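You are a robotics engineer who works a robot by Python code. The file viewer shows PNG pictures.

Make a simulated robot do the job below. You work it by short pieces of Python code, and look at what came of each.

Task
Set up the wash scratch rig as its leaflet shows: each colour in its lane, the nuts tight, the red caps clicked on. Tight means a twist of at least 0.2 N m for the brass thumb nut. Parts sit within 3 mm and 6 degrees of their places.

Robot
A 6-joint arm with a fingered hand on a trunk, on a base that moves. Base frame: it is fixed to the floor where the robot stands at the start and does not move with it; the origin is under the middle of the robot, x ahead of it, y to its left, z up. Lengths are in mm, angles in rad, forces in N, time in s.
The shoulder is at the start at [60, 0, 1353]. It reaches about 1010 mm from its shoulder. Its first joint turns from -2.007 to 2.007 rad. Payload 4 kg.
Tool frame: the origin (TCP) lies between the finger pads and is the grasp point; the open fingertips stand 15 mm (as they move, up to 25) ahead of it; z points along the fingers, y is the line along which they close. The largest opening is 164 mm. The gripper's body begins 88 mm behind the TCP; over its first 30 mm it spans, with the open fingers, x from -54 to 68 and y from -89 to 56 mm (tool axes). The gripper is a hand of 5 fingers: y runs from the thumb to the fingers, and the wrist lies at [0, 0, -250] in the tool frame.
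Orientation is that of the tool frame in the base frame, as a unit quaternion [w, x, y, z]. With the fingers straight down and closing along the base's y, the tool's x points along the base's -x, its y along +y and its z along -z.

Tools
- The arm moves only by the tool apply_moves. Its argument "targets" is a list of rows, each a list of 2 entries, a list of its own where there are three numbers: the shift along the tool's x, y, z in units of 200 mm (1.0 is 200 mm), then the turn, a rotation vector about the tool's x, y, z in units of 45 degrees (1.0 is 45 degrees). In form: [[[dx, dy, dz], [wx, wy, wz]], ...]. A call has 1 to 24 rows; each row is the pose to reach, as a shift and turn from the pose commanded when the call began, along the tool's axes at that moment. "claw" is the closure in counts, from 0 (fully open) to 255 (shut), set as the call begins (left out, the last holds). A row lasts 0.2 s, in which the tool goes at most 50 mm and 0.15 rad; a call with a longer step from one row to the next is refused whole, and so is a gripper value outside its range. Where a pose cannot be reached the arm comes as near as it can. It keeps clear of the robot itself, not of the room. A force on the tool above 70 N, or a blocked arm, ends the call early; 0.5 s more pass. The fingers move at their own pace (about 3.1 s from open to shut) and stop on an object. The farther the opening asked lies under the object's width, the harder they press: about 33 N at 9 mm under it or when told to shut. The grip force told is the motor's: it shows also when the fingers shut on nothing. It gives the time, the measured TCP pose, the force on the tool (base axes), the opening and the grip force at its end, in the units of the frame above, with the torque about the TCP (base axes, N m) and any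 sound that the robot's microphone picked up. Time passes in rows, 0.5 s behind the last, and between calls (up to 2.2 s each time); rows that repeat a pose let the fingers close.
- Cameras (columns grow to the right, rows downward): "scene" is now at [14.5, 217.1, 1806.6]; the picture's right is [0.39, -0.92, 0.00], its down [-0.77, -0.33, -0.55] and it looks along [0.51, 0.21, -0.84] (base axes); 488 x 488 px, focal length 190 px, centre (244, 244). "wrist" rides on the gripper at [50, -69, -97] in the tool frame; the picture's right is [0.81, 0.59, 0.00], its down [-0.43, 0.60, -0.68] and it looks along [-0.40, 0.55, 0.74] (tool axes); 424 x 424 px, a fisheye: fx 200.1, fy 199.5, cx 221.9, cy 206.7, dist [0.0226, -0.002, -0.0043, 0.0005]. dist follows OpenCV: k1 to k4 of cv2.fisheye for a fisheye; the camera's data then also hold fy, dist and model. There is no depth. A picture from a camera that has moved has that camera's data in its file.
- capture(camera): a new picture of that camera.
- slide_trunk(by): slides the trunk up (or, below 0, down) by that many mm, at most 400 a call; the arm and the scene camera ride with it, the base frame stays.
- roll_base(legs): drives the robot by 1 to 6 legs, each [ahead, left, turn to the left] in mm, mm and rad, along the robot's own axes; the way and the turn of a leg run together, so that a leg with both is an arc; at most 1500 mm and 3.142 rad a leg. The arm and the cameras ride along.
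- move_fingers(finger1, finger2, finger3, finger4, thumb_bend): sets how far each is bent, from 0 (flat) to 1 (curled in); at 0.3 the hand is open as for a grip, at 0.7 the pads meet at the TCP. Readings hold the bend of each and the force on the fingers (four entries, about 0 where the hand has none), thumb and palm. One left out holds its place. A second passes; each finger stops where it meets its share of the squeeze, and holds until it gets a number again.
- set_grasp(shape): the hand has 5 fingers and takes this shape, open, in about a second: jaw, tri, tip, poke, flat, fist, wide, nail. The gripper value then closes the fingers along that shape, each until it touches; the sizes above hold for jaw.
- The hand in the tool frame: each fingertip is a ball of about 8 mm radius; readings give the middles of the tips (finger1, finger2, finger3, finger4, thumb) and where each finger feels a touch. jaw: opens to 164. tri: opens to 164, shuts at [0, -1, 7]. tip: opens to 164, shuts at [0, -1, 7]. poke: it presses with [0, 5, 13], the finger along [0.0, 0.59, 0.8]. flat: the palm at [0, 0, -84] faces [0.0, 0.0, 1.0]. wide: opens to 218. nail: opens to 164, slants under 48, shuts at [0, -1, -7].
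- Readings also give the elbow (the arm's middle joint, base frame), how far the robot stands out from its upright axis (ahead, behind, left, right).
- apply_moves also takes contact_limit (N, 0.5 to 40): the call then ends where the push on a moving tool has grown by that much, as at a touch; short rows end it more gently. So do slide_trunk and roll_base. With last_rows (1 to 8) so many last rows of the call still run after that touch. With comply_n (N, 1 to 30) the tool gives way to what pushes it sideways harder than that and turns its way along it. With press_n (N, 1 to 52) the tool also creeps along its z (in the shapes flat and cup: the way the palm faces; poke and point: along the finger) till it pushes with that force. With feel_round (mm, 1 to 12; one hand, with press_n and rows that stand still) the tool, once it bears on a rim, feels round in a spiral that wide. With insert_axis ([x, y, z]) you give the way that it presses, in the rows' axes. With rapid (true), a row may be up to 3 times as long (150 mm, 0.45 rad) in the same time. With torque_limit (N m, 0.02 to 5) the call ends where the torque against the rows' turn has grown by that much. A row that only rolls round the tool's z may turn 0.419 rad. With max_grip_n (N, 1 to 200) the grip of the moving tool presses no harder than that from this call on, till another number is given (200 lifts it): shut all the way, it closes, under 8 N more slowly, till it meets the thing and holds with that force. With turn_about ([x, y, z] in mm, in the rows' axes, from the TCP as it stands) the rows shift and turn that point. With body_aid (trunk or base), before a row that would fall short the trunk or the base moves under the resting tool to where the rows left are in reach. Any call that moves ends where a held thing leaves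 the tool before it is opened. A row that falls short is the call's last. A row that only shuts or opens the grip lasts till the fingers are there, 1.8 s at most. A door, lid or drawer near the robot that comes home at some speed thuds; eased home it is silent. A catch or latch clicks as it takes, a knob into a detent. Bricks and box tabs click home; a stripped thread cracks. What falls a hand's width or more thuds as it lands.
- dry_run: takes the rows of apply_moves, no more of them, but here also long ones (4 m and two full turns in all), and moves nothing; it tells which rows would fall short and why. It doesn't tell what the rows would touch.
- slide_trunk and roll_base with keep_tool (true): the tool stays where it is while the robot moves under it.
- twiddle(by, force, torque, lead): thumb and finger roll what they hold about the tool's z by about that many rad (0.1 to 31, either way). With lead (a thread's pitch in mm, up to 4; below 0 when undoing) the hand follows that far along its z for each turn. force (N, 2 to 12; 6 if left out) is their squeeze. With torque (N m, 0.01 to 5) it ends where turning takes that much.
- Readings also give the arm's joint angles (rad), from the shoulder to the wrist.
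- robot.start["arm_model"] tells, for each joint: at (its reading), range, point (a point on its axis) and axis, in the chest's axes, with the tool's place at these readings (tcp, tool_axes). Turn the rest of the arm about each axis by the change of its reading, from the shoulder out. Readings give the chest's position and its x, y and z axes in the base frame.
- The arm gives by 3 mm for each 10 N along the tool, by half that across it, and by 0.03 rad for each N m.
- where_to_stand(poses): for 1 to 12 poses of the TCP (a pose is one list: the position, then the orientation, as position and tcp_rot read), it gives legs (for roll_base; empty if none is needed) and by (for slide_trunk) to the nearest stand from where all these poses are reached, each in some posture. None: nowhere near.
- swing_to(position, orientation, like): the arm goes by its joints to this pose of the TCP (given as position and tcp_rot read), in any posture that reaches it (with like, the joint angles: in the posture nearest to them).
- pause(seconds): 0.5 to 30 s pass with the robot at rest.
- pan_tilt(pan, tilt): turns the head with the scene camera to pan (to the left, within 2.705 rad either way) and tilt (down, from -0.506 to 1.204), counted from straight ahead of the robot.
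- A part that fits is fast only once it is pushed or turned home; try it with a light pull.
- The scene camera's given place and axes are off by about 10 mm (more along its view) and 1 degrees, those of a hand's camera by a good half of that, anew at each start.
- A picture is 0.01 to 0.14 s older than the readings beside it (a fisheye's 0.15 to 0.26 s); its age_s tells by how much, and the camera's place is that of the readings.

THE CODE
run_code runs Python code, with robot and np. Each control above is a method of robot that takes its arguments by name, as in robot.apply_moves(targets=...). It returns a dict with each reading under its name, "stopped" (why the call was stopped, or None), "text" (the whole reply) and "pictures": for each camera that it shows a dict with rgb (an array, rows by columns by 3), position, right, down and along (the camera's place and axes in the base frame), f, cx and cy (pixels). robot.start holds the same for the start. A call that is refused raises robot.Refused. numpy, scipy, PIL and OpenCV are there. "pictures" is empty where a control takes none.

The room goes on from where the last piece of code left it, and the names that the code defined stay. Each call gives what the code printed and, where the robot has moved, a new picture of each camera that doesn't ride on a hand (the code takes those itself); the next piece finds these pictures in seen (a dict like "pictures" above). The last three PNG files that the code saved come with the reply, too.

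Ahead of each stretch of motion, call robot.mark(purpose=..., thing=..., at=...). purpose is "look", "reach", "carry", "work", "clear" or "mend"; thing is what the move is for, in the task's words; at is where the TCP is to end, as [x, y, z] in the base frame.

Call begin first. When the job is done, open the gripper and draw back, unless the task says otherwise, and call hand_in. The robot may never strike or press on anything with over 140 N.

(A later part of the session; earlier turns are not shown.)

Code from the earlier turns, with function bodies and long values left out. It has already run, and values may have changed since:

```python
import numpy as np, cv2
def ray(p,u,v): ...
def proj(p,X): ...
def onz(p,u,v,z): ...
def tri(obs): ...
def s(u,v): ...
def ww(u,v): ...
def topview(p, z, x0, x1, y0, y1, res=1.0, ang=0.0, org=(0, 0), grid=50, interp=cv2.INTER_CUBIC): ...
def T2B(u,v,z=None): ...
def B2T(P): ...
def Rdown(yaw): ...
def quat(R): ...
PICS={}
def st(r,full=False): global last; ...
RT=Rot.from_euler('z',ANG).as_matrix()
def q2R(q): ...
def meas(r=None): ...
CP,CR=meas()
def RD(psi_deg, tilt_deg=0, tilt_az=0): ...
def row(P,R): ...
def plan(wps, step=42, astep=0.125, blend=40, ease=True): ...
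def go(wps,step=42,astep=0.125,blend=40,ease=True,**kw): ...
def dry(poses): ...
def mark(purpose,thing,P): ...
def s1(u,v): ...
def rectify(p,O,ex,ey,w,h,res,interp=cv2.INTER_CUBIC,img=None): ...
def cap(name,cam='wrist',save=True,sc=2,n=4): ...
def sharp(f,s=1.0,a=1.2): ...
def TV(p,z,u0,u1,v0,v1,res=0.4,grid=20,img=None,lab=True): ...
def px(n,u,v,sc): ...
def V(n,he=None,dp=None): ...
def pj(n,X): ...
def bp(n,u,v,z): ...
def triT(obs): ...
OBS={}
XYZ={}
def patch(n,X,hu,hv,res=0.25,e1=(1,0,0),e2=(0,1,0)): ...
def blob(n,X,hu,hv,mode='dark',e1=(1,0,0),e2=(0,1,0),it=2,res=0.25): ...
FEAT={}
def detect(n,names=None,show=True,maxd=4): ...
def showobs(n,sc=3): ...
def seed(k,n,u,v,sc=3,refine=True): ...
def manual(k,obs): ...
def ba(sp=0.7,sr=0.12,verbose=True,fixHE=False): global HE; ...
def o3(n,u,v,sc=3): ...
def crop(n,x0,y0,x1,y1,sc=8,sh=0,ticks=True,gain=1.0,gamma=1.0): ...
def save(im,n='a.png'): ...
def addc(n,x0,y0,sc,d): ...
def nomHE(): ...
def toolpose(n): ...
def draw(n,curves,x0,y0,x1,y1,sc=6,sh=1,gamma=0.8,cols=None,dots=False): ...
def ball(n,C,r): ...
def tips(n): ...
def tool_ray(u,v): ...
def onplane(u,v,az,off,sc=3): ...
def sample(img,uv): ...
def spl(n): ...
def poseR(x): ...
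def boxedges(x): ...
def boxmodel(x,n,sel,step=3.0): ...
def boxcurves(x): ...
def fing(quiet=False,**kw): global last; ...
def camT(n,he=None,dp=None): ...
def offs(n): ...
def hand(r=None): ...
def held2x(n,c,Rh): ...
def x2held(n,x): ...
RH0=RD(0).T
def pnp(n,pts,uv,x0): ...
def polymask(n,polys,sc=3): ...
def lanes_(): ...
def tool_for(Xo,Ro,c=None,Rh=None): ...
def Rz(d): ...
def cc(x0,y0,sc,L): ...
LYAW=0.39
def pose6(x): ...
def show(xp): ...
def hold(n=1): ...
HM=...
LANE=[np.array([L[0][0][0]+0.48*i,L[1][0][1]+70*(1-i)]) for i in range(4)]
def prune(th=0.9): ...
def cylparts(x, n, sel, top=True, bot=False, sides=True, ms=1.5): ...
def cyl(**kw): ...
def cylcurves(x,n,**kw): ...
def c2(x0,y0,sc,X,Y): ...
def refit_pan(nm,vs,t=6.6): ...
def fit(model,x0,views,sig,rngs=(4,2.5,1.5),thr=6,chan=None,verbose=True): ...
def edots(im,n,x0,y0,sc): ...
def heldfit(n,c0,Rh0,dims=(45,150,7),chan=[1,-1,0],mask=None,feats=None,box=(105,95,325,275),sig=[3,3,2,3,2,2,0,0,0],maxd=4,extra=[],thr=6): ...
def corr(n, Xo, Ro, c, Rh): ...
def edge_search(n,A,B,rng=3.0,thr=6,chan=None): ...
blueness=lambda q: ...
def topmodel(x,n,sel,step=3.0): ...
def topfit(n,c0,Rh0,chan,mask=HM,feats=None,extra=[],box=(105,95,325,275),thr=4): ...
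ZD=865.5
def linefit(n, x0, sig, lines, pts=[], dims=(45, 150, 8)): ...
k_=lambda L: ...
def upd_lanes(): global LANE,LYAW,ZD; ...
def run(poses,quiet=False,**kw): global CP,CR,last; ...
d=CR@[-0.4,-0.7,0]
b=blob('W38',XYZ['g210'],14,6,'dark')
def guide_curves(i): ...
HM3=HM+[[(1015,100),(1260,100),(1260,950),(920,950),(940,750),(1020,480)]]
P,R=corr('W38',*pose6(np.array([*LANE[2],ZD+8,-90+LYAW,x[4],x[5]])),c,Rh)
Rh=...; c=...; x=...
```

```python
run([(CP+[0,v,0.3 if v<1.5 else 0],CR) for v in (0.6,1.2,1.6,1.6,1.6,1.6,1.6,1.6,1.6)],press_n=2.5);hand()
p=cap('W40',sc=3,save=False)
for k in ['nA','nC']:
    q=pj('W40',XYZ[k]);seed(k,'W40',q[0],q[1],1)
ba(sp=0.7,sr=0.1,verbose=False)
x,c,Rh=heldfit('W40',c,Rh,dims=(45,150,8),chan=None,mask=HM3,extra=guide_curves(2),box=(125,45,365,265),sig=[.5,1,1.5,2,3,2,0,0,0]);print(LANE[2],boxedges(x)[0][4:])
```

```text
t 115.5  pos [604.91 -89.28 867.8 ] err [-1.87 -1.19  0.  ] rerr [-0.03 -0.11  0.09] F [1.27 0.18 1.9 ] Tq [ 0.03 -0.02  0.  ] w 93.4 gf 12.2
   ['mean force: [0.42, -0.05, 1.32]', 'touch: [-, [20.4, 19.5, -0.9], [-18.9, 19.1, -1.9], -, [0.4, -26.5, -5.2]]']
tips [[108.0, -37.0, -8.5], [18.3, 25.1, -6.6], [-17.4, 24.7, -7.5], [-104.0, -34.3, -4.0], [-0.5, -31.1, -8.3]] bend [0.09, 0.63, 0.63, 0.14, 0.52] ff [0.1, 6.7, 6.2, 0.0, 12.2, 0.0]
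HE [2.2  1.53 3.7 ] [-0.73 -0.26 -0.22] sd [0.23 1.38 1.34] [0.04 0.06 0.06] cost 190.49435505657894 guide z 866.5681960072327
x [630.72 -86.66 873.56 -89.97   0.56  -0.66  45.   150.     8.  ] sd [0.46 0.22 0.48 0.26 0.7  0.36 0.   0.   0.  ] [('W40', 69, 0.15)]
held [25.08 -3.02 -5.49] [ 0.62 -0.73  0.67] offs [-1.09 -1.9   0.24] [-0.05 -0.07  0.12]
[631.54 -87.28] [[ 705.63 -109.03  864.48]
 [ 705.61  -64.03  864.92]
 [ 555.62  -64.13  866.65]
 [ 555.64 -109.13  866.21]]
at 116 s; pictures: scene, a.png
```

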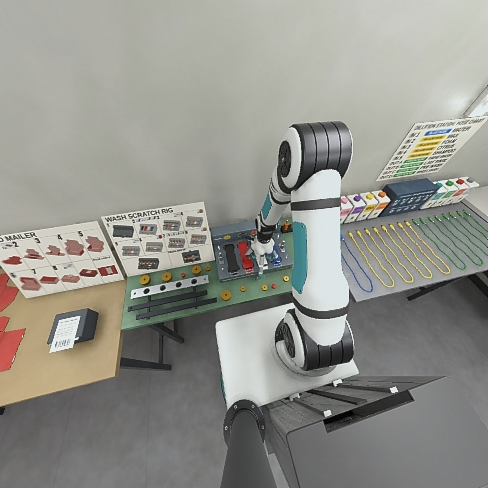

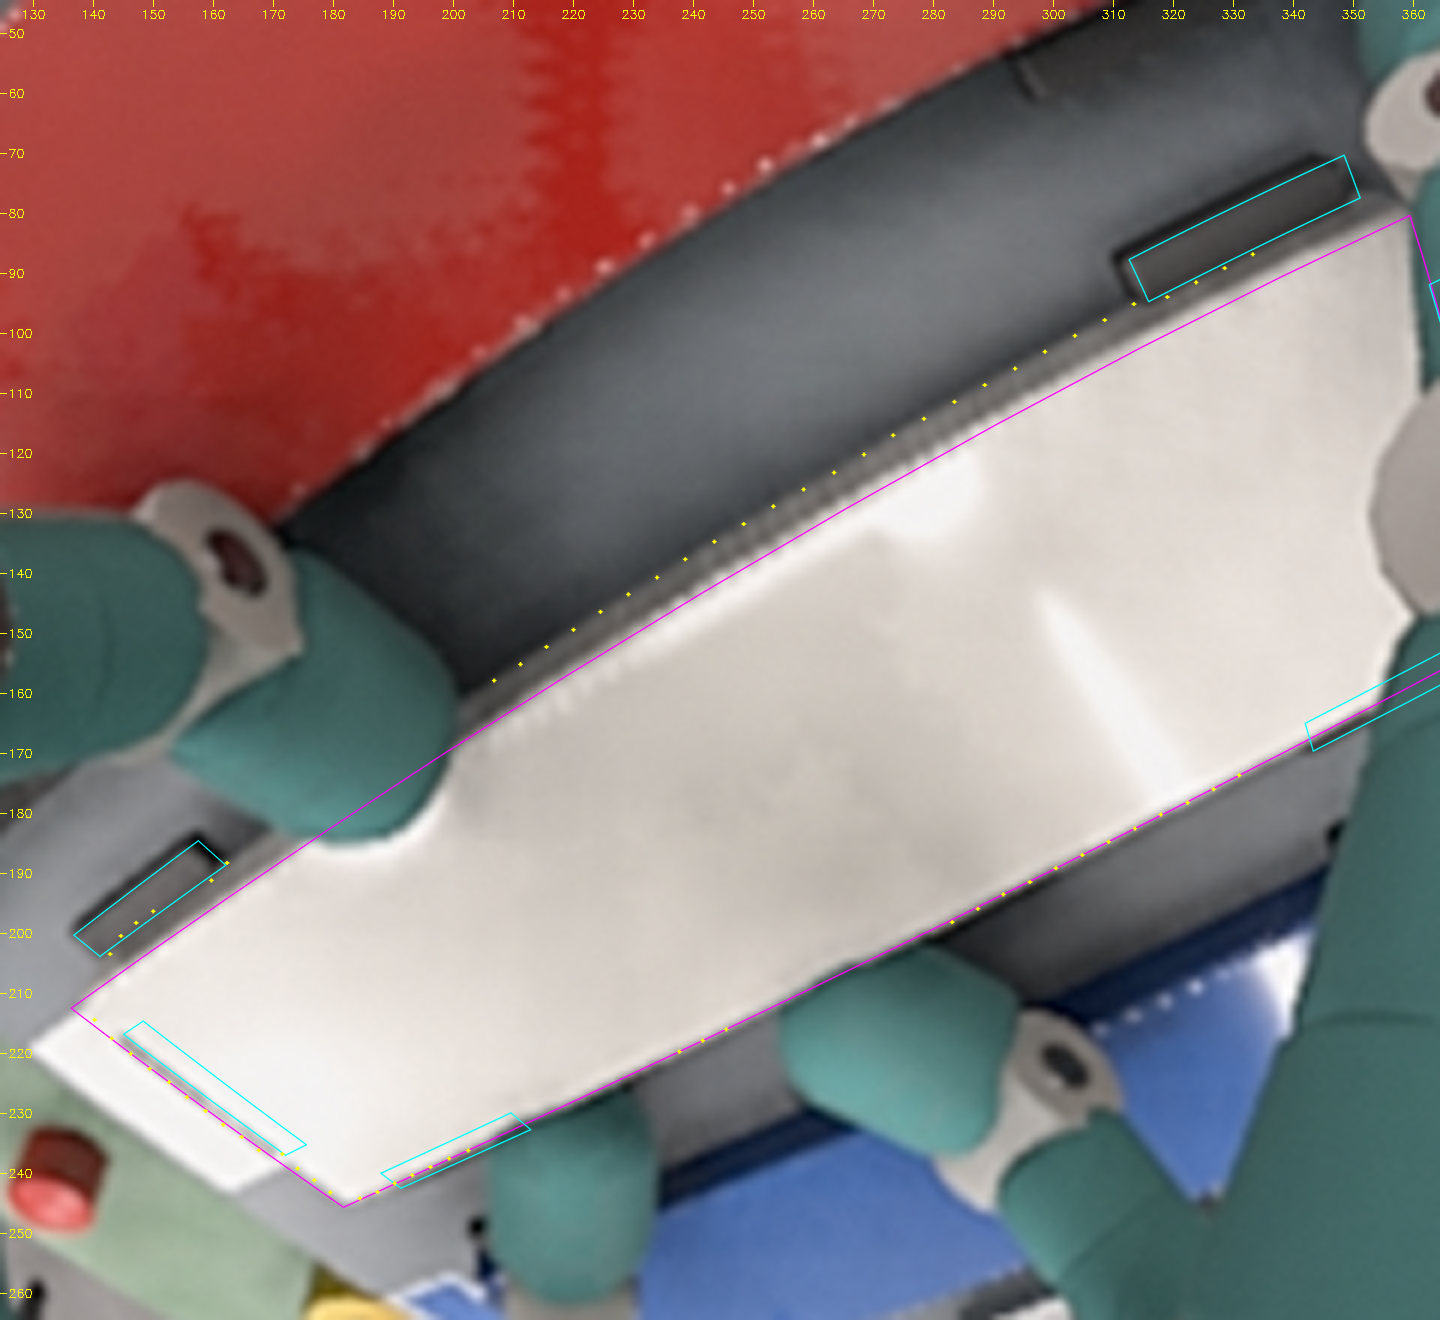

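```python
mark('clear','white panel',CP+[0,0,85])
run([(CP+[0,0,z],CR) for z in (1,3,6,14,32,58,78,85)],claw=170);hand()
p=cap('W41',sc=3,save=False)
for k in ['nC','nB','nA']:
    q=pj('W41',XYZ[k]);seed(k,'W41',q[0],q[1],1)
print(detect('W41',['lab3','st2'],maxd=3));ba(sp=0.7,sr=0.1,verbose=False);prune();upd_lanes()
g=sum([guide_curves(i) for i in range(4)],[]);b=sum([boxcurves(np.r_[LANE[i],ZD+8,90.39,0,0,45,150,8]) for i in range(4)],[])
save(draw('W41',b,90,0,360,250,5,gamma=.7))
save(np.vstack([TV(V('S1'),835,410,700,100,570,0.4),TV(V('S0'),835,410,700,100,570,0.4)]),'b.png')
```

```text
t 117.6  pos [606.38 -89.92 950.9 ] err [-0.4  -1.83 -1.9 ] rerr [-0.03 -0.11  0.09] F [ 0.19  0.12 -0.2 ] Tq [-0.01 -0.03  0.  ] w 54.2 gf 0.0
tips [[112.3, -37.6, -10.6], [21.6, 27.3, -4.1], [-21.4, 28.1, -3.6], [-113.0, -36.6, -10.7], [0.0, -34.8, -3.6]] bend [0.0, 0.59, 0.6, 0.0, 0.5] ff [0.1, 0.0, 0.0, 0.0, 0.0, 0.0]
['lab3']
HE [2.2  1.62 3.65] [-0.73 -0.26 -0.22] sd [0.23 1.37 1.33] [0.04 0.06 0.06] cost 192.92883744657792 guide z 866.6644240047508
at 118 s; pictures: scene, a.png, b.png
```

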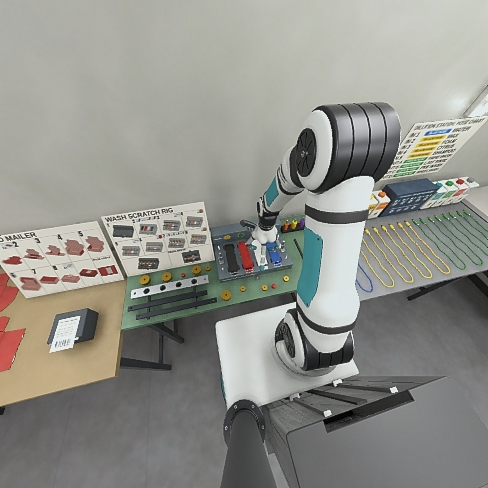

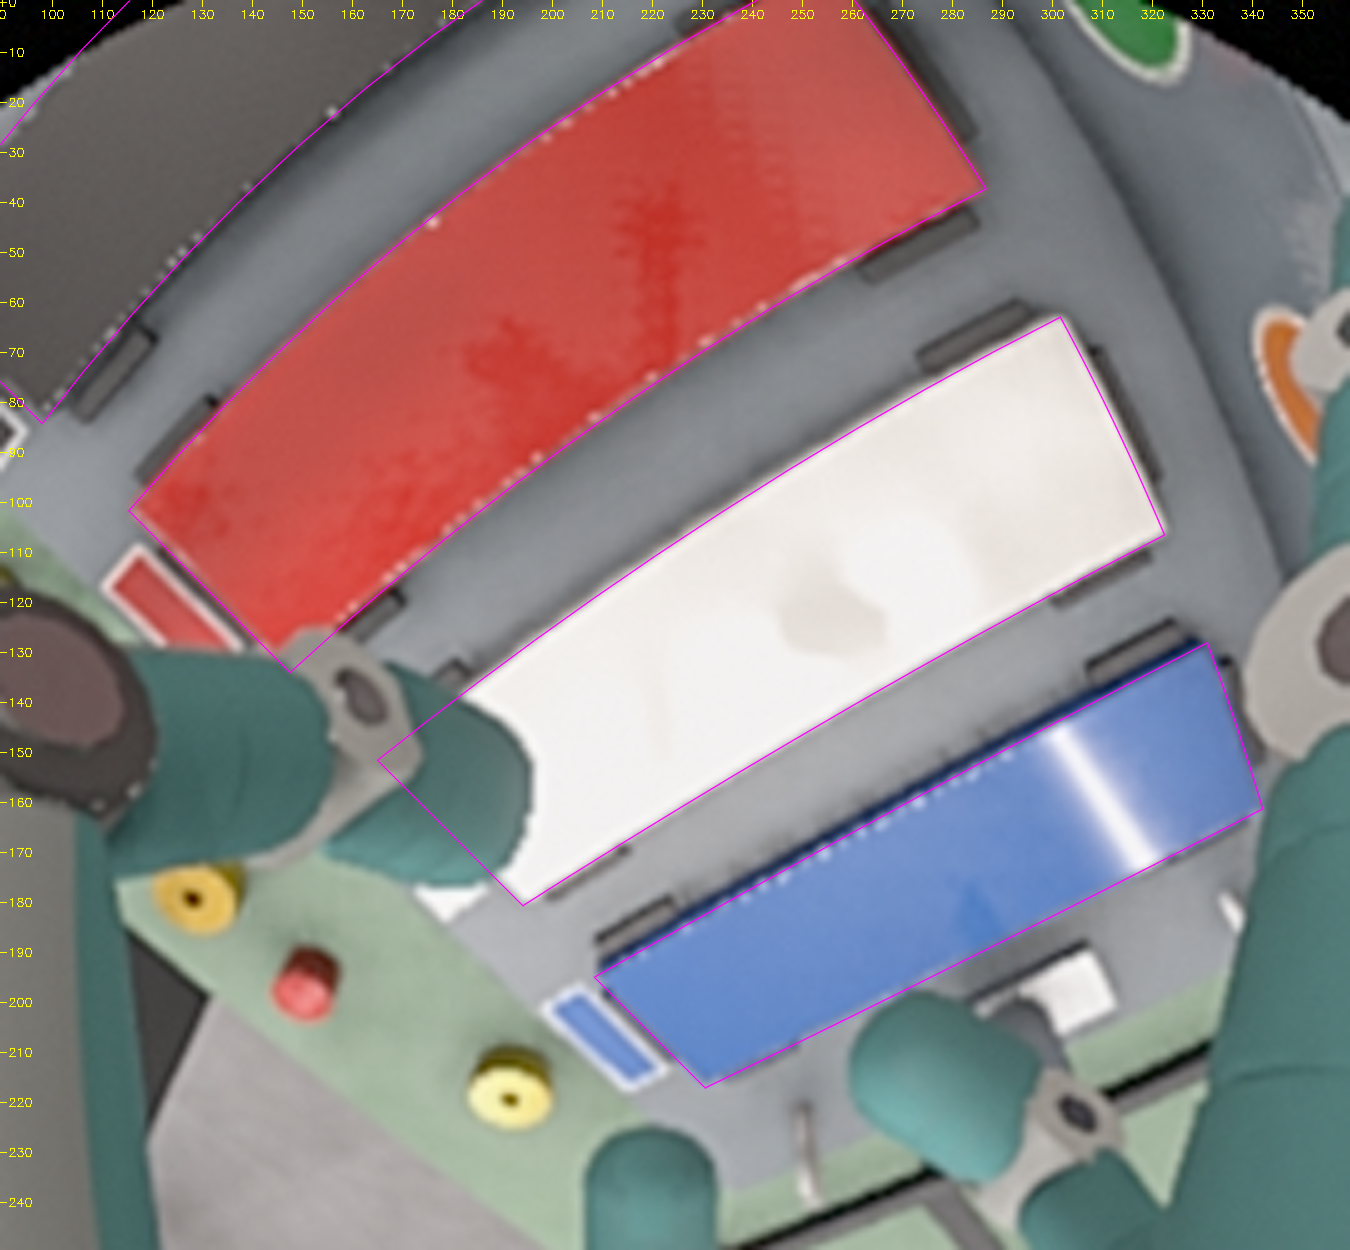

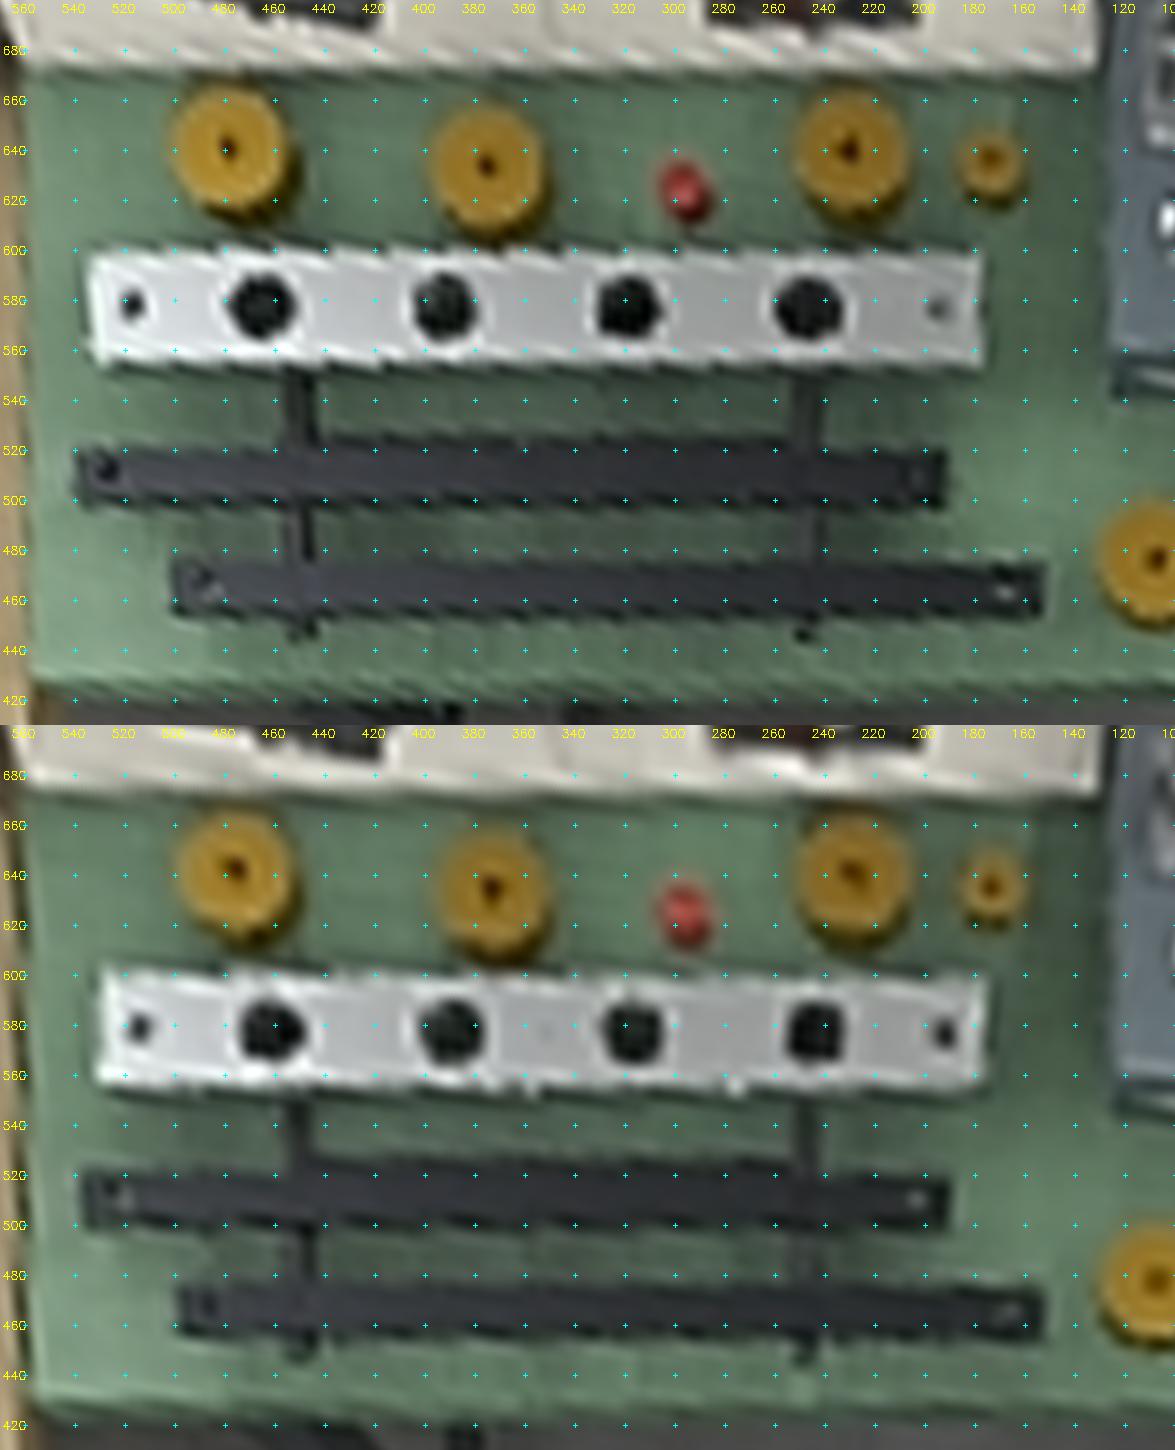

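```python
off=9
for nm,pip,dip,tip in [('jaw r19',(455,510),(590,502),(19.5,8.5)),('jaw r12',(490,530),(615,530),(11.8,7.1)),('jaw r38',(347,432),(512,430),(38.6,6.3)),('nail r31',(318,420),(492,415),(31,-8))]:
    print(nm,'PIP',onplane(*pip,270,off),'DIP',onplane(*dip,270,off),tip)
print('housing top front right',triT([o3('W1',371,385),o3('W4',387,737),o3('W21',1190,960),o3('W24',85,775)][:2]),triT([o3('W1',371,385),o3('W4',387,737),o3('W24',88,772)]))
print('housing base right',triT([o3('W1',428,333),o3('W4',412,645)]))
print('housing top left',triT([o3('W3',528,493),o3('W29',757,935)]))
print('rear top',triT([o3('W4',443,790),o3('W0',408,487,2)]))
for k in ['st0','st1','st2','st3','bh0','bh1','bh2','w1','w2','c1','c2']: print(k,XYZ[k])
save(np.vstack([TV(V(n),838,420,620,120,400,0.4) for n in ['W32','W36']]),'a.png')
save(np.hstack([crop('W32',0,30,110,200,6,1,gamma=.6),crop('W36',0,30,110,200,6,1,gamma=.6)]),'b.png')
```

```text
jaw r19 PIP [ 50.5  -39.57] DIP [ 30.79 -13.04] (19.5, 8.5)
jaw r12 PIP [ 45.34 -37.75] DIP [ 24.29 -13.49] (11.8, 7.1)
jaw r38 PIP [ 65.64 -42.54] DIP [ 48.51 -15.2 ] (38.6, 6.3)
nail r31 PIP [ 68.76 -44.38] DIP [ 52.41 -16.44] (31, -8)
housing top front right (array([ 735.25, -228.21,  928.4 ]), [0.0, 0.0]) (array([ 735.83, -228.58,  927.37]), [0.3, 0.6, 0.5])
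housing base right (array([ 728.37, -228.45,  866.35]), [0.1, 0.1])
housing top left (array([732.04, 126.82, 916.61]), [4.7, 4.7])
rear top (array([ 786.03, -223.71,  929.81]), [0.8, 0.8])
st0 [730.28  53.27 900.78]
st1 [730.72 -16.77 900.61]
st2 [731.   -86.79 900.92]
st3 [ 731.44 -156.31  900.88]
bh0 [553.02 192.57 846.54]
bh1 [552.37 242.34 846.38]
bh2 [551.63 313.29 845.69]
w1 [616.55 227.84 840.12]
w2 [608.26 368.65 841.29]
c1 [ 458.52 -115.62  831.98]
c2 [605.56 294.65 833.19]
at 118 s; pictures: a.png, b.png
```

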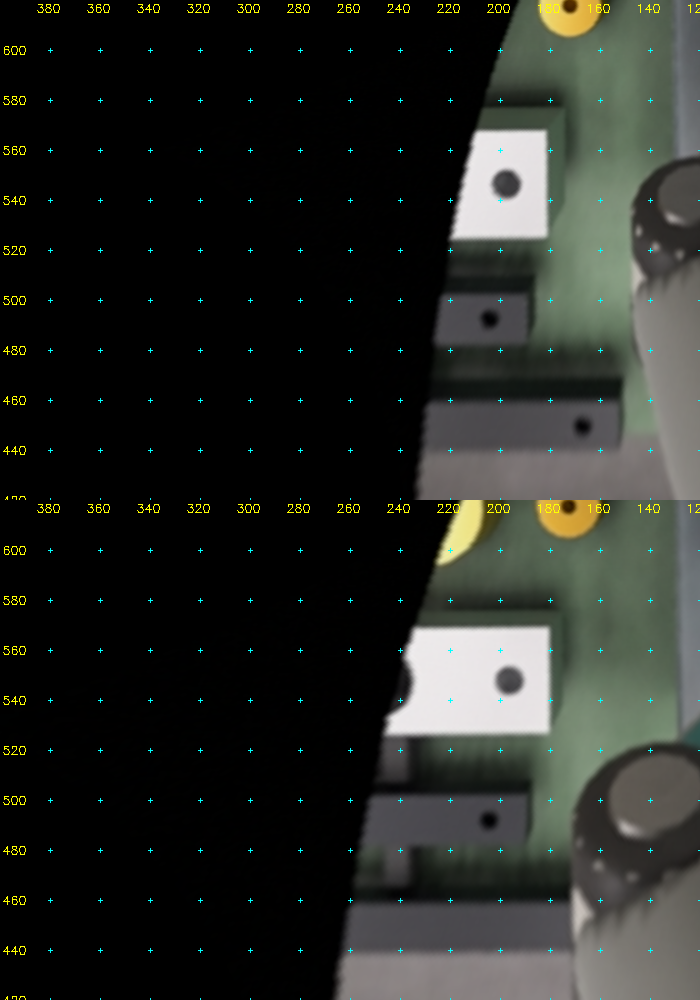

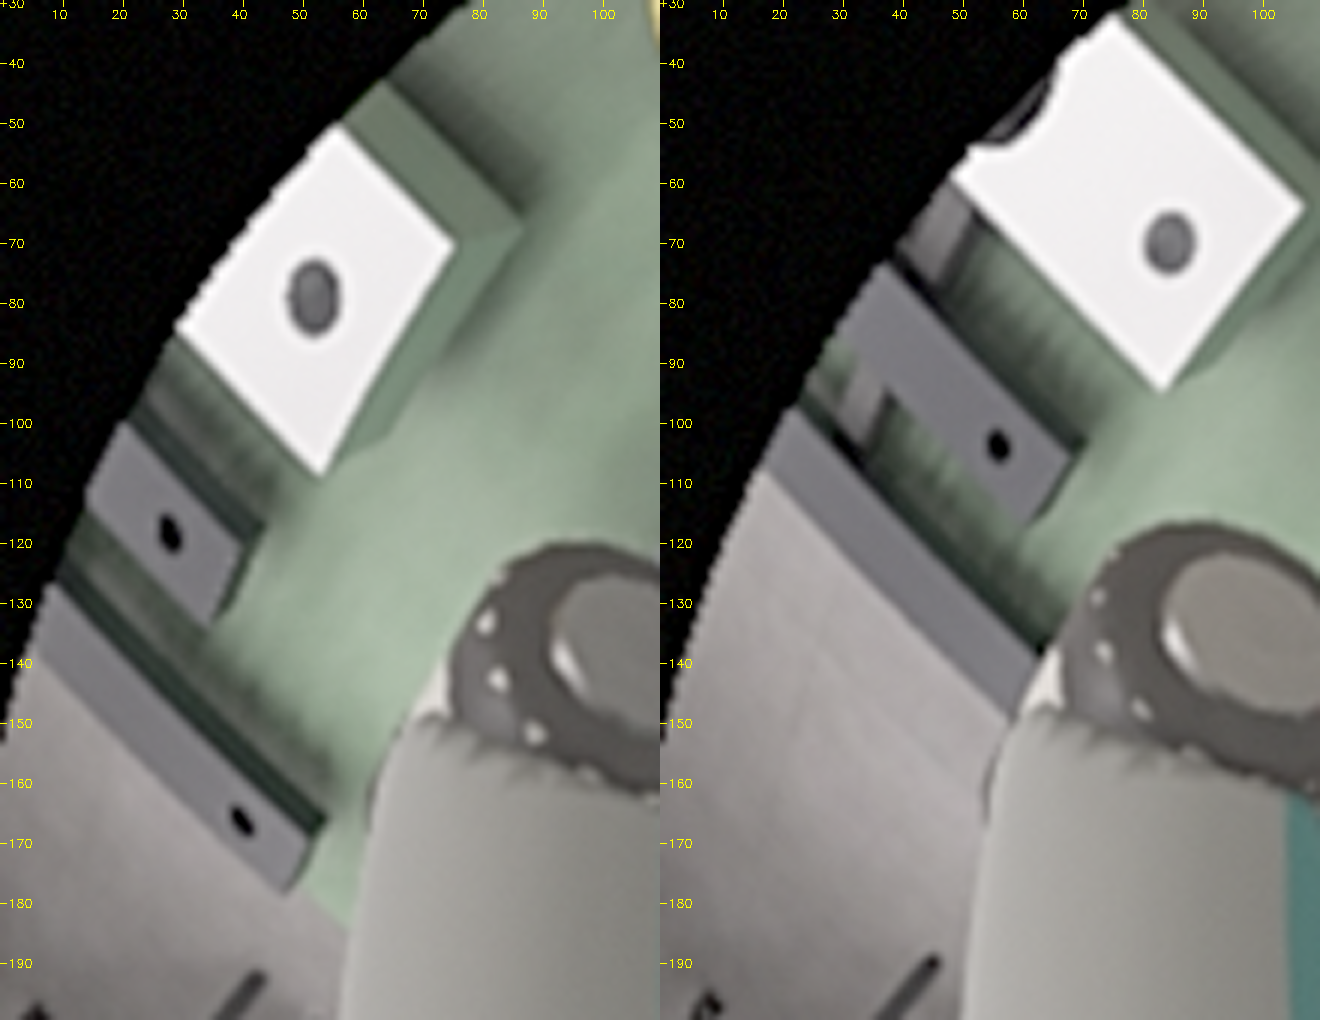

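```python
P=np.array([452,322,935.]);R=RD(0)
mark('reach','clamp bar',(451.5,322,841))
r=robot.set_grasp(shape='tri');last=r
go([((540,80,965),RD(-55)),(P,R)],step=44,astep=0.14,blend=80);hand()
p=cap('W42',sc=3)
```

```text
t 121.8  pos [447.13 321.57 931.7 ] err [-4.87 -0.43 -3.3 ] rerr [-0.2  -0.11  0.17] F [ 0.22 -0.02 -0.1 ] Tq [0.   0.   0.04] w 163.5 gf 0.1
tips [[113.1, -35.3, -10.6], [52.7, 72.0, 7.6], [-52.9, 72.1, 7.3], [-113.0, -36.6, -10.7], [0.2, -89.8, 7.0]] bend [0.0, 0.3, 0.3, 0.0, 0.3] ff [0.1, 0.0, 0.0, 0.0, 0.0, 0.1]
at 122 s; pictures: scene, W42.png
```

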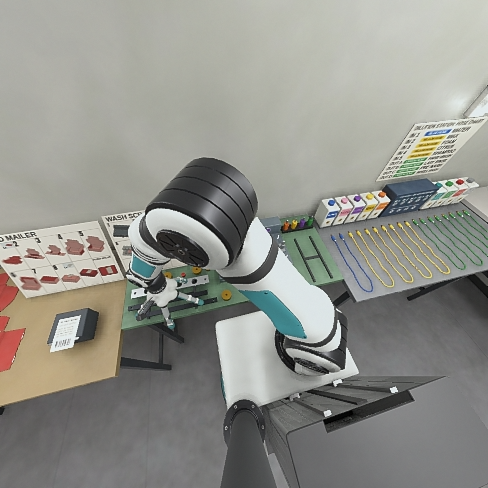

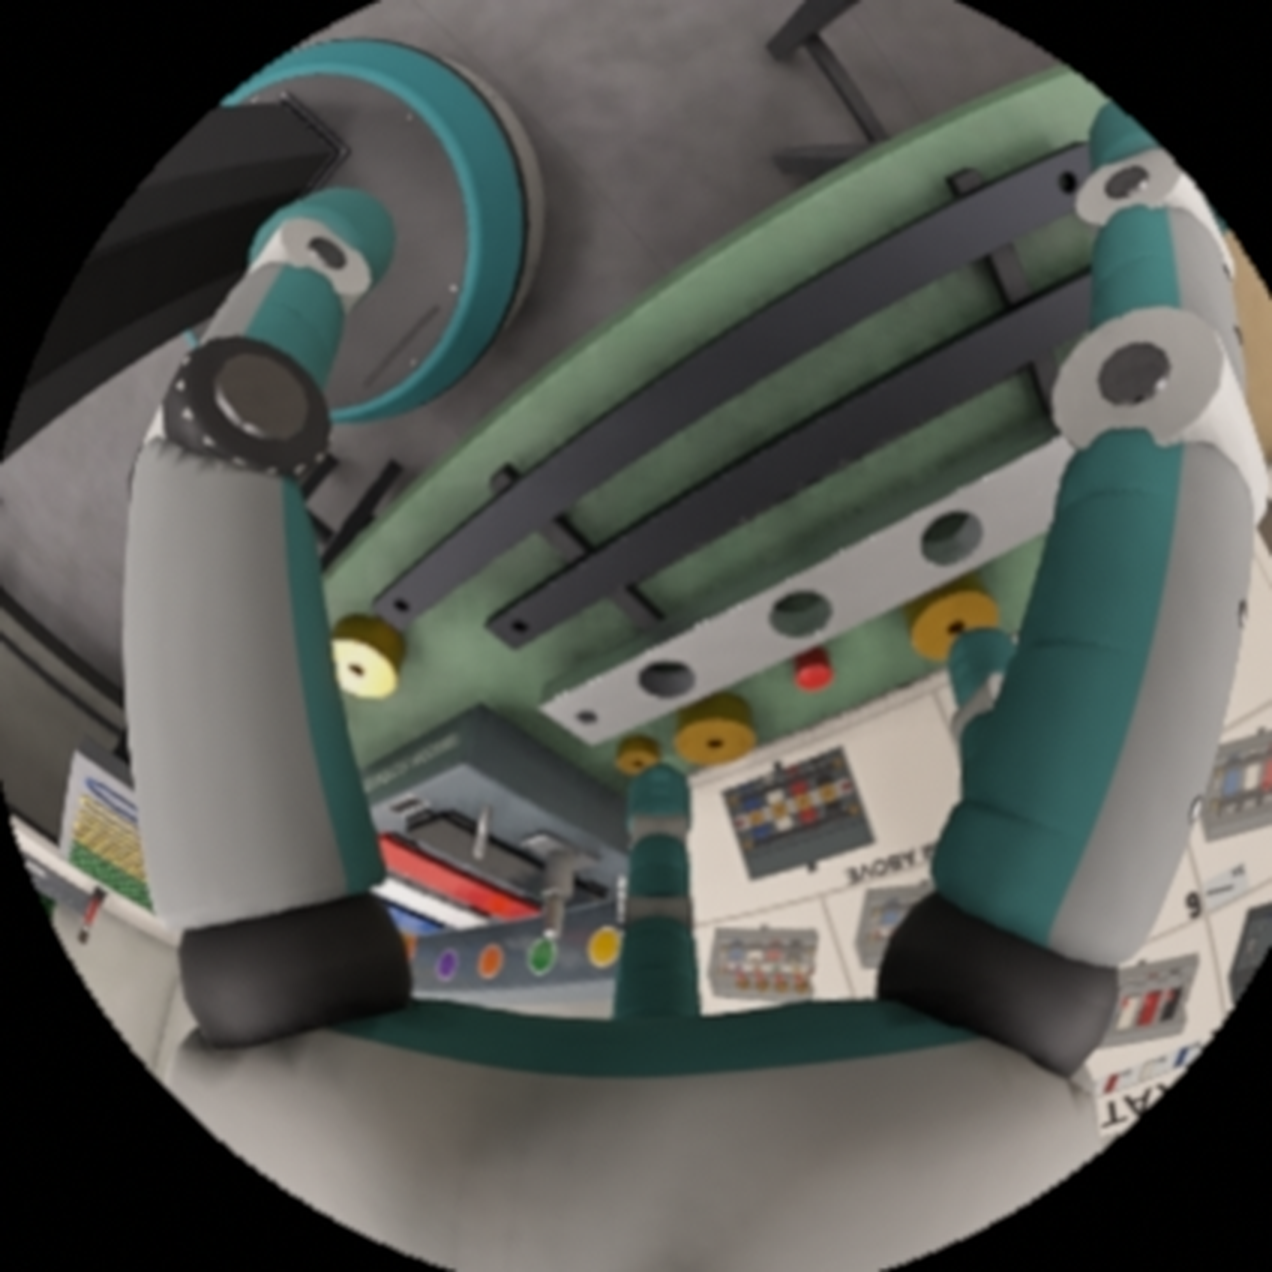

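```python
a=PICS['W42'];b=cap('W42b',save=False)
print(RT.T@a['position'],RT.T@b['position'],a['poss'],a['age_s'],b['age_s'])
g1=cv2.cvtColor(a['rgb'],cv2.COLOR_RGB2GRAY).astype(np.float32);g2=cv2.cvtColor(b['rgb'],cv2.COLOR_RGB2GRAY).astype(np.float32)
print(cv2.phaseCorrelate(g1[160:260,160:300],g2[160:260,160:300]),np.abs(g1-g2).mean())
print(robot.capture(camera='wrist')['text'])
for k in ['bh0','bh1','bh2','w1','w2','st0','st1']: print(k,pj('W42',XYZ[k])*3+1)
```

```text
[ 378.25  370.3  1030.5 ] [ 378.25  370.3  1030.5 ] [array([ 136.6,  511.4, 1030.5]), array([ 136.6,  511.4, 1030.5]), array([ 136.6,  511.4, 1030.5]), array([ 136.6,  511.4, 1030.5])] 0.194 0.194
((-0.003711060771891539, 0.020573245730716394), 0.9975063265694513) 4.158119
taken
bh0 [581.73 721.07]
bh1 [660.25 683.77]
bh2 [794.94 617.51]
w1 [708.44 746.28]
w2 [948.87 632.95]
st0 [598.45 947.83]
st1 [536.4  956.37]
at 122 s; pictures: none, as the robot has not moved
```

```python
PICS.pop('W42b')
FEAT.update({'ah0':((450,167,838),6,6,'dark'),'ah1':((450,477,838),6,6,'dark'),'rh0':((492.5,204.5,838),6,6,'dark'),'bh3':((551,383,846),17,17,'dark'),'w4':((458,105,841),8,8,'dark')})
for k in ['bh1','bh2']: OBS[k].pop('W11',None)
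for k,u,v in [('bh0',586,717),('w1',715,743),('w2',956,627),('st0',604,945),('st1',542,955),('st2',490,962),('st3',447,965),('ah0',402,605),('ah1',1068,182),('rh0',519,626),('w4',356,670),('nD',638,762)]: seed(k,'W42',u,v)
seed('ah0','W32',120,500);seed('rh0','W32',85,356);addc('W36',0,30,6,dict(rh0=(998-660,445),bh0=(1170-660,243)))
addc('W42',0,0,3,dict(sFL=(480,853),pL=(550,934)))
ba(sp=0.7,sr=0.1,verbose=False);prune();ba(sp=0.7,sr=0.1,verbose=False);upd_lanes();print(offs('W42'))
for k in ['ah0','rh0','bh0','w1','w2','nD','sFL','pL']: print(k,XYZ[k])
print('ah1',bp('W42',*OBS['ah1']['W42'],838),'ah0',bp('W42',*OBS['ah0']['W42'],838),'w4',bp('W42',*OBS['w4']['W42'],840.5))
F1=[(1075,100),(1272,100),(1272,950),(920,950),(940,630),(1050,450),(1050,330),(1085,300)]
polymask('W42',[F1,[(120,180),(400,180),(330,480),(380,890),(120,890)]])
BAR={}
BAR['a']=fit(boxmodel,[450,322,838,0,0,0,20,340,8],['W42','W32','W36'],[3,3,1,1,0,0,1,2,1],rngs=(3,2,1.5))
BAR['r']=fit(boxmodel,[492.5,359.5,838,0,0,0,20,340,8],['W42','W32','W36'],[3,3,1,1,0,0,1,.5,1],rngs=(3,2,1.5))
BAR['b']=fit(boxmodel,[551.5,347.5,846,0.5,0,0,42,342,16],['W42','W3','W36'],[3,3,1,1,0,0,1,2,1],rngs=(3,2,1.5))
save(draw('W42',sum([boxcurves(x) for x in BAR.values()],[]),105,25,385,265,5,gamma=.7))
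```

```text
no refine w2 W42
HE [2.36 1.16 4.03] [-0.74 -0.33 -0.19] sd [0.22 1.29 1.27] [0.04 0.05 0.05] cost 222.50178945178456 guide z 865.9102255182694
pruned [('sFL', 'W42', np.float64(1.2))]
HE [2.34 1.24 3.98] [-0.73 -0.32 -0.18] sd [0.22 1.29 1.27] [0.04 0.05 0.05] cost 209.94344396304254 guide z 866.0228741546027
(array([-4.61, -2.78, -1.56]), array([-0.26, -0.14, -0.11]))
ah0 [449.2  167.66 837.04]
rh0 [492.19 204.89 837.08]
bh0 [552.96 193.01 845.49]
w1 [616.88 228.36 839.27]
w2 [608.82 369.9  839.66]
nD [616.85 174.42 832.39]
sFL [567.87 102.39 898.82]
pL [629.3  102.54 925.48]
ah1 [446.41 478.66 838.  ] ah0 [448.87 168.71 838.  ] w4 [459.74 111.28 840.5 ]
x [447.92 322.68 836.97   0.47   0.     0.    19.85 339.85   7.15] sd [0.05 0.99 0.15 0.03 0.   0.   0.16 1.9  0.27] [('W42', 213, 0.11), ('W32', 52, 0.01), ('W36', 59, 0.12)]
x [491.7  359.67 838.04   0.4    0.     0.    22.11 340.     6.77] sd [0.11 0.38 0.37 0.06 0.   0.   0.41 0.5  0.65] [('W42', 173, 0.11), ('W32', 25, 0.23), ('W36', 33, 0.29)]
x [551.69 348.48 845.56   0.38   0.     0.    40.94 341.77  15.55] sd [0.11 0.96 0.16 0.06 0.   0.   0.18 1.9  0.37] [('W42', 99, 0.12), ('W3', 125, 0.13), ('W36', 46, 0.12)]
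at 122 s; pictures: a.png
```

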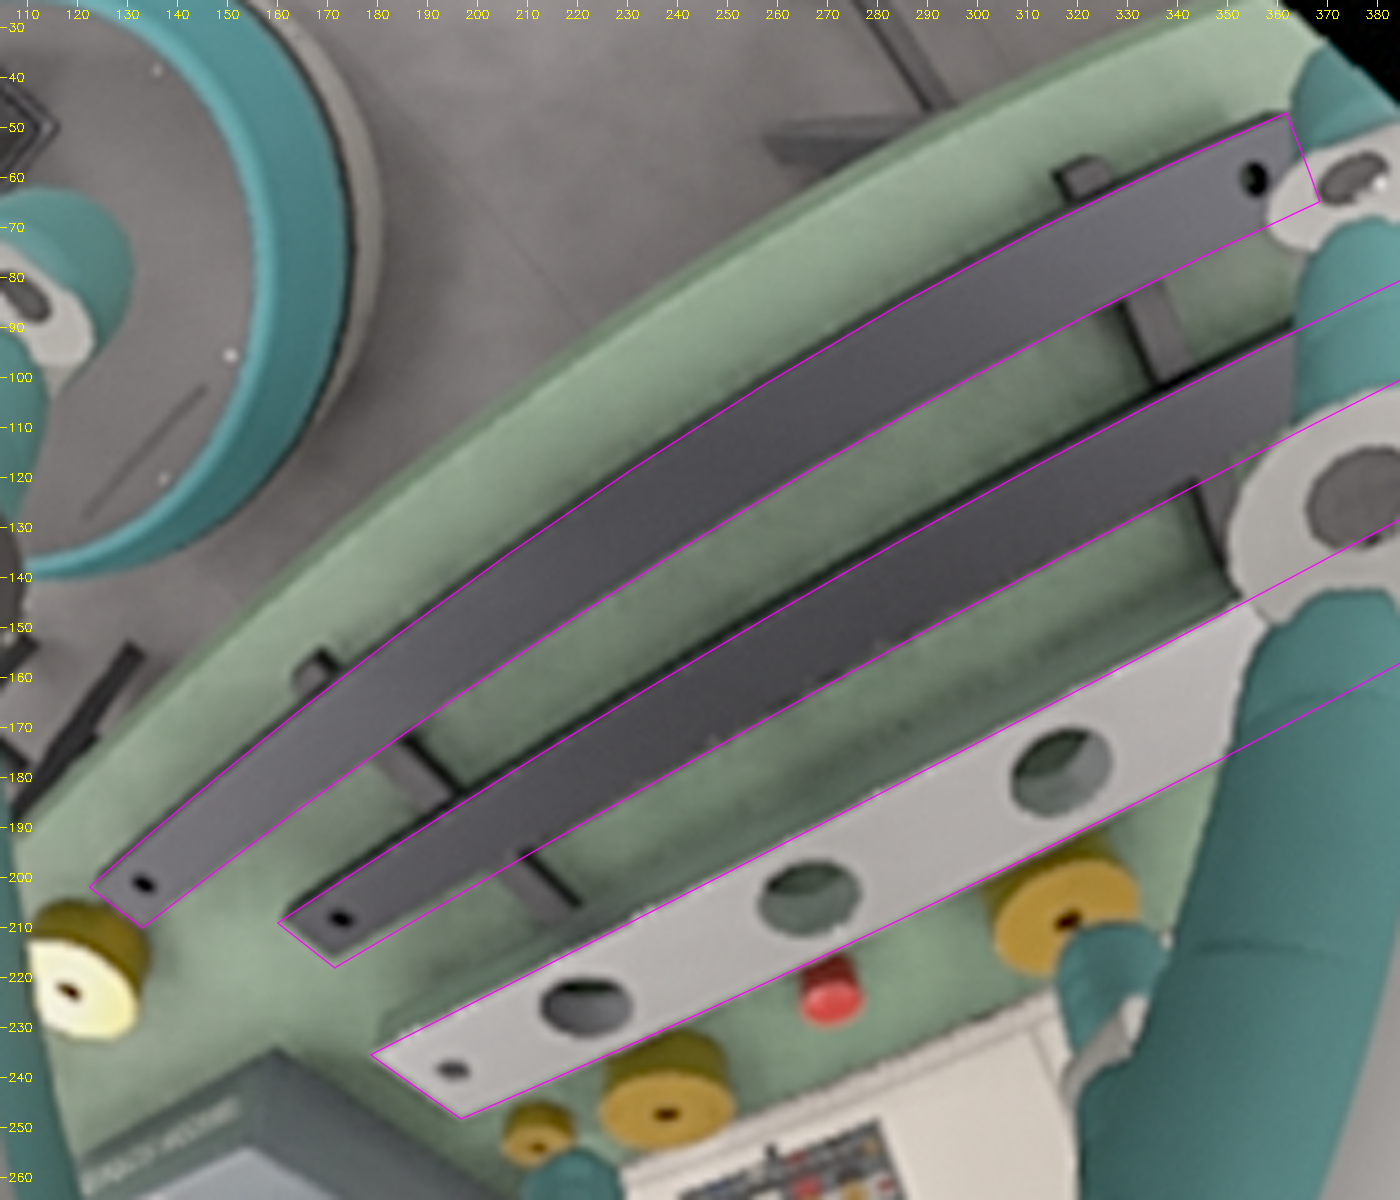

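```python
import dis
print(go.__doc__, run.__doc__)
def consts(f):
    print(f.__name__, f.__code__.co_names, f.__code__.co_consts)
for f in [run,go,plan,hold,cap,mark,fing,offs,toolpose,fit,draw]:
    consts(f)
im=draw('W42',boxcurves(BAR['a']),0,0,424,424,sc=3)
save(im,'a.png')
```

```text
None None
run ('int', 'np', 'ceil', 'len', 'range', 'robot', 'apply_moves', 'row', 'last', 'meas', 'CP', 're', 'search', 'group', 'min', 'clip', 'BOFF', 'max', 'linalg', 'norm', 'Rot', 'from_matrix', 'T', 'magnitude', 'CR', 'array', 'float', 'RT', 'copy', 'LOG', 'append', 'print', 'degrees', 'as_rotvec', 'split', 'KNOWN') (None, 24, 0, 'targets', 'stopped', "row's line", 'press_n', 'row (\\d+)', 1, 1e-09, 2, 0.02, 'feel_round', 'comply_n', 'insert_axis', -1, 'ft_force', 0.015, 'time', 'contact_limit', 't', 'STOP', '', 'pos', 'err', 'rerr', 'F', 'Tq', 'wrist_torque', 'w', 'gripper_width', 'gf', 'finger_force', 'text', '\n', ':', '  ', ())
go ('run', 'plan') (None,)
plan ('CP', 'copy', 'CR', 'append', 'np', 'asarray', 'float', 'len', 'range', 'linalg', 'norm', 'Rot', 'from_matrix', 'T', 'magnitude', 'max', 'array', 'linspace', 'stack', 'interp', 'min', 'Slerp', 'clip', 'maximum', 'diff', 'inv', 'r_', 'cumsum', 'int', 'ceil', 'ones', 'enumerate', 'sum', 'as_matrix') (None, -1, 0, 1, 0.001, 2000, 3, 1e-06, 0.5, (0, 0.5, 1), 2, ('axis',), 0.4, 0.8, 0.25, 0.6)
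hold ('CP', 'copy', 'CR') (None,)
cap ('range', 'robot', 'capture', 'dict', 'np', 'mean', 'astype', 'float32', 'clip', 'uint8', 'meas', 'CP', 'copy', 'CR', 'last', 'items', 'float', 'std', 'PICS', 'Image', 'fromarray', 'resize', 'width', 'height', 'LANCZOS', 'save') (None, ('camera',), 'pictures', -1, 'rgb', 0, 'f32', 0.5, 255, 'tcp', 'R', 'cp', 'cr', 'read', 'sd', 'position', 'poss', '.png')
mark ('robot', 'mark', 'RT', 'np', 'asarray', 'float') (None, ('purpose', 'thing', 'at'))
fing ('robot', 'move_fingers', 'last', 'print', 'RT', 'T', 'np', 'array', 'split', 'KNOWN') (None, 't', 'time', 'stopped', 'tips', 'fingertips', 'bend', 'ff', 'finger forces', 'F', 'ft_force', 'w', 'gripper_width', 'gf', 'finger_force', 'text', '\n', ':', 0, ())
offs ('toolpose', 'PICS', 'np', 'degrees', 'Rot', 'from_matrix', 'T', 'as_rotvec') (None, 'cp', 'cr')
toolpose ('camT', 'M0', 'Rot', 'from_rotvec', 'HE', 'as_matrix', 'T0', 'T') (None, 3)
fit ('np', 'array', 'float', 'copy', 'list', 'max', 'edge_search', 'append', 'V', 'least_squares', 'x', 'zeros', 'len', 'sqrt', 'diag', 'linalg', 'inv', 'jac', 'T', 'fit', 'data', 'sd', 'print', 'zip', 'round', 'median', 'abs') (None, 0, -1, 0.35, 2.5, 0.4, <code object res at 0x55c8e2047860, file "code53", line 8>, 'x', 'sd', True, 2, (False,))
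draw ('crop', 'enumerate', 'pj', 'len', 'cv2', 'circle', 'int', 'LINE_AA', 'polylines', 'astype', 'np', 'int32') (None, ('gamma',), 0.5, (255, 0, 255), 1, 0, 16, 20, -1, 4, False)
at 122 s; pictures: a.png
```

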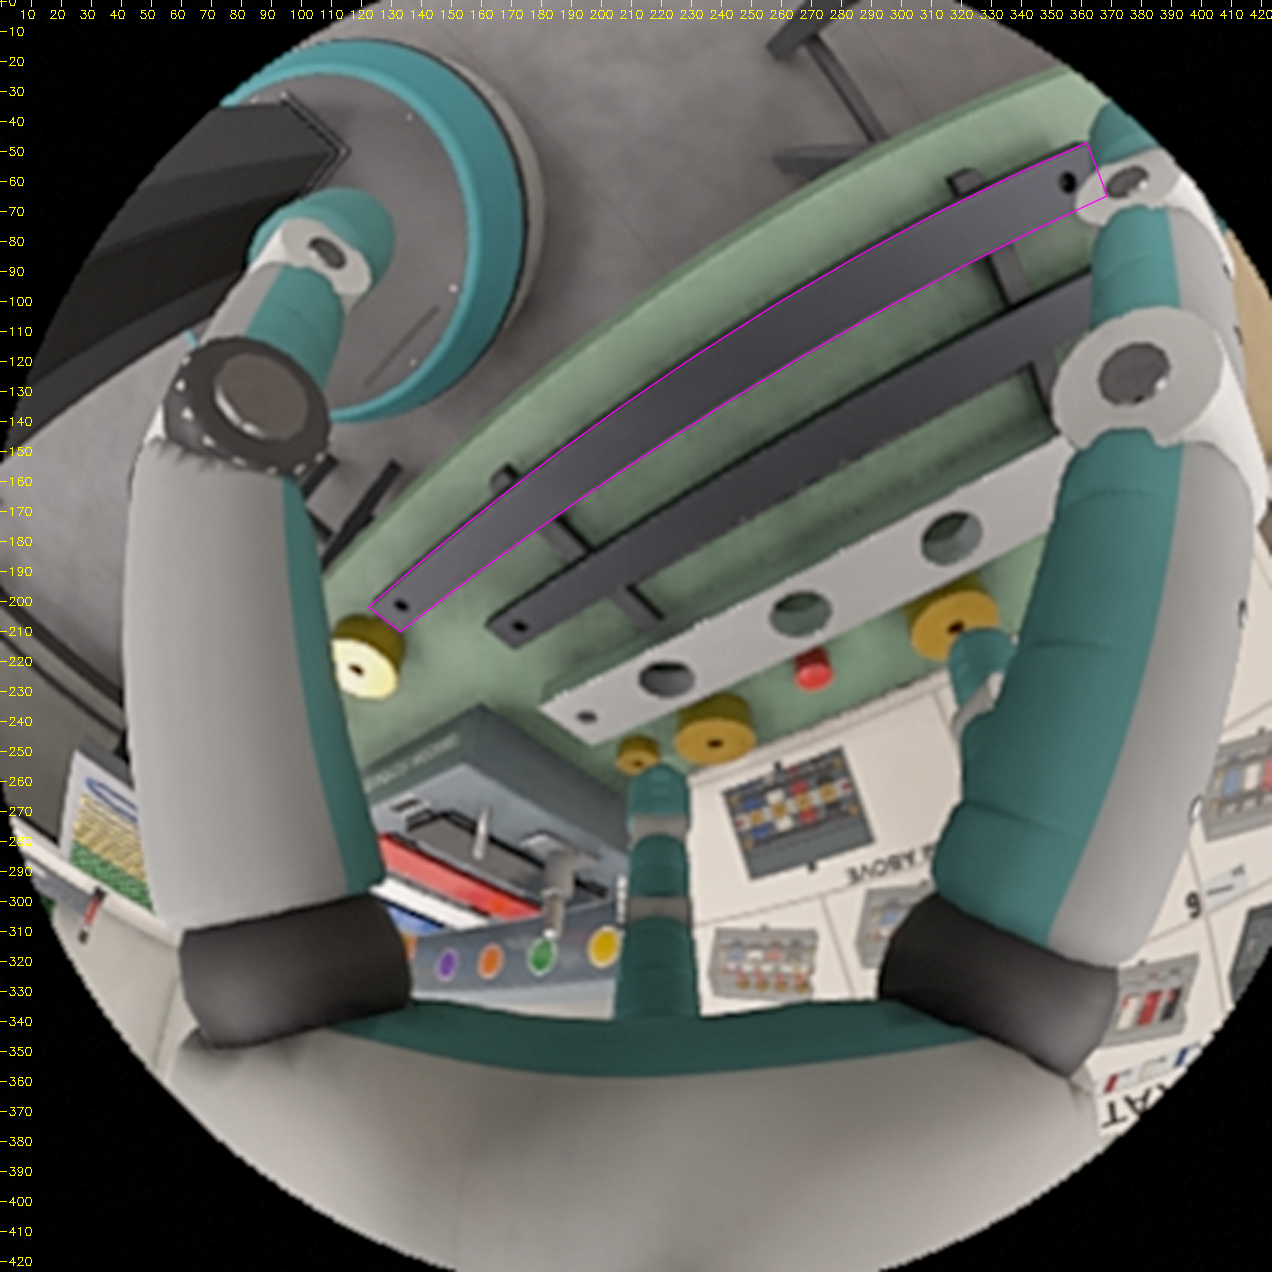

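```python
import dis,io
s=io.StringIO(); dis.dis(run,file=s)
L=[l for l in s.getvalue().split('\n')]
out=[];cur=''
for l in L:
    if not l.strip(): continue
    import re
    m=re.match(r'\s*(\d+)?\s+(>>)?\s*(\d+) (\w+)\s*(\d+)?\s*(\(.*\))?',l)
    if not m: continue
    if m.group(1) and len(l[:5].strip())>0:
        out.append(cur);cur=m.group(1)+': '
    op=m.group(4);arg=(m.group(6) or '')[1:-1].replace('NULL + ','').replace('NULL|self + ','')
    if op.startswith('LOAD'): cur+=arg+' '
    elif op.startswith('STORE'): cur+='->'+arg+' '
    elif op in('BINARY_OP','COMPARE_OP'): cur+='['+arg+'] '
    elif op.startswith('POP_JUMP'): cur+=op[9:]+' '
    elif op=='CALL': cur+='() '
    elif op=='CONTAINS_OP': cur+='in '
    elif op=='BINARY_SUBSCR': cur+='[] '
out.append(cur)
print('\n'.join(out))
print(toolpose('W42'), meas())
```

```text
(array([447.39, 319.22, 933.44]), array([[ 0.,  1.,  0.],
       [ 1., -0., -0.],
       [-0.,  0., -1.]])) (array([447.13, 321.57, 931.7 ]), array([[-0.,  1.,  0.],
       [ 1.,  0., -0.],
       [-0.,  0., -1.]]))
at 122 s; pictures: none, as the robot has not moved
```

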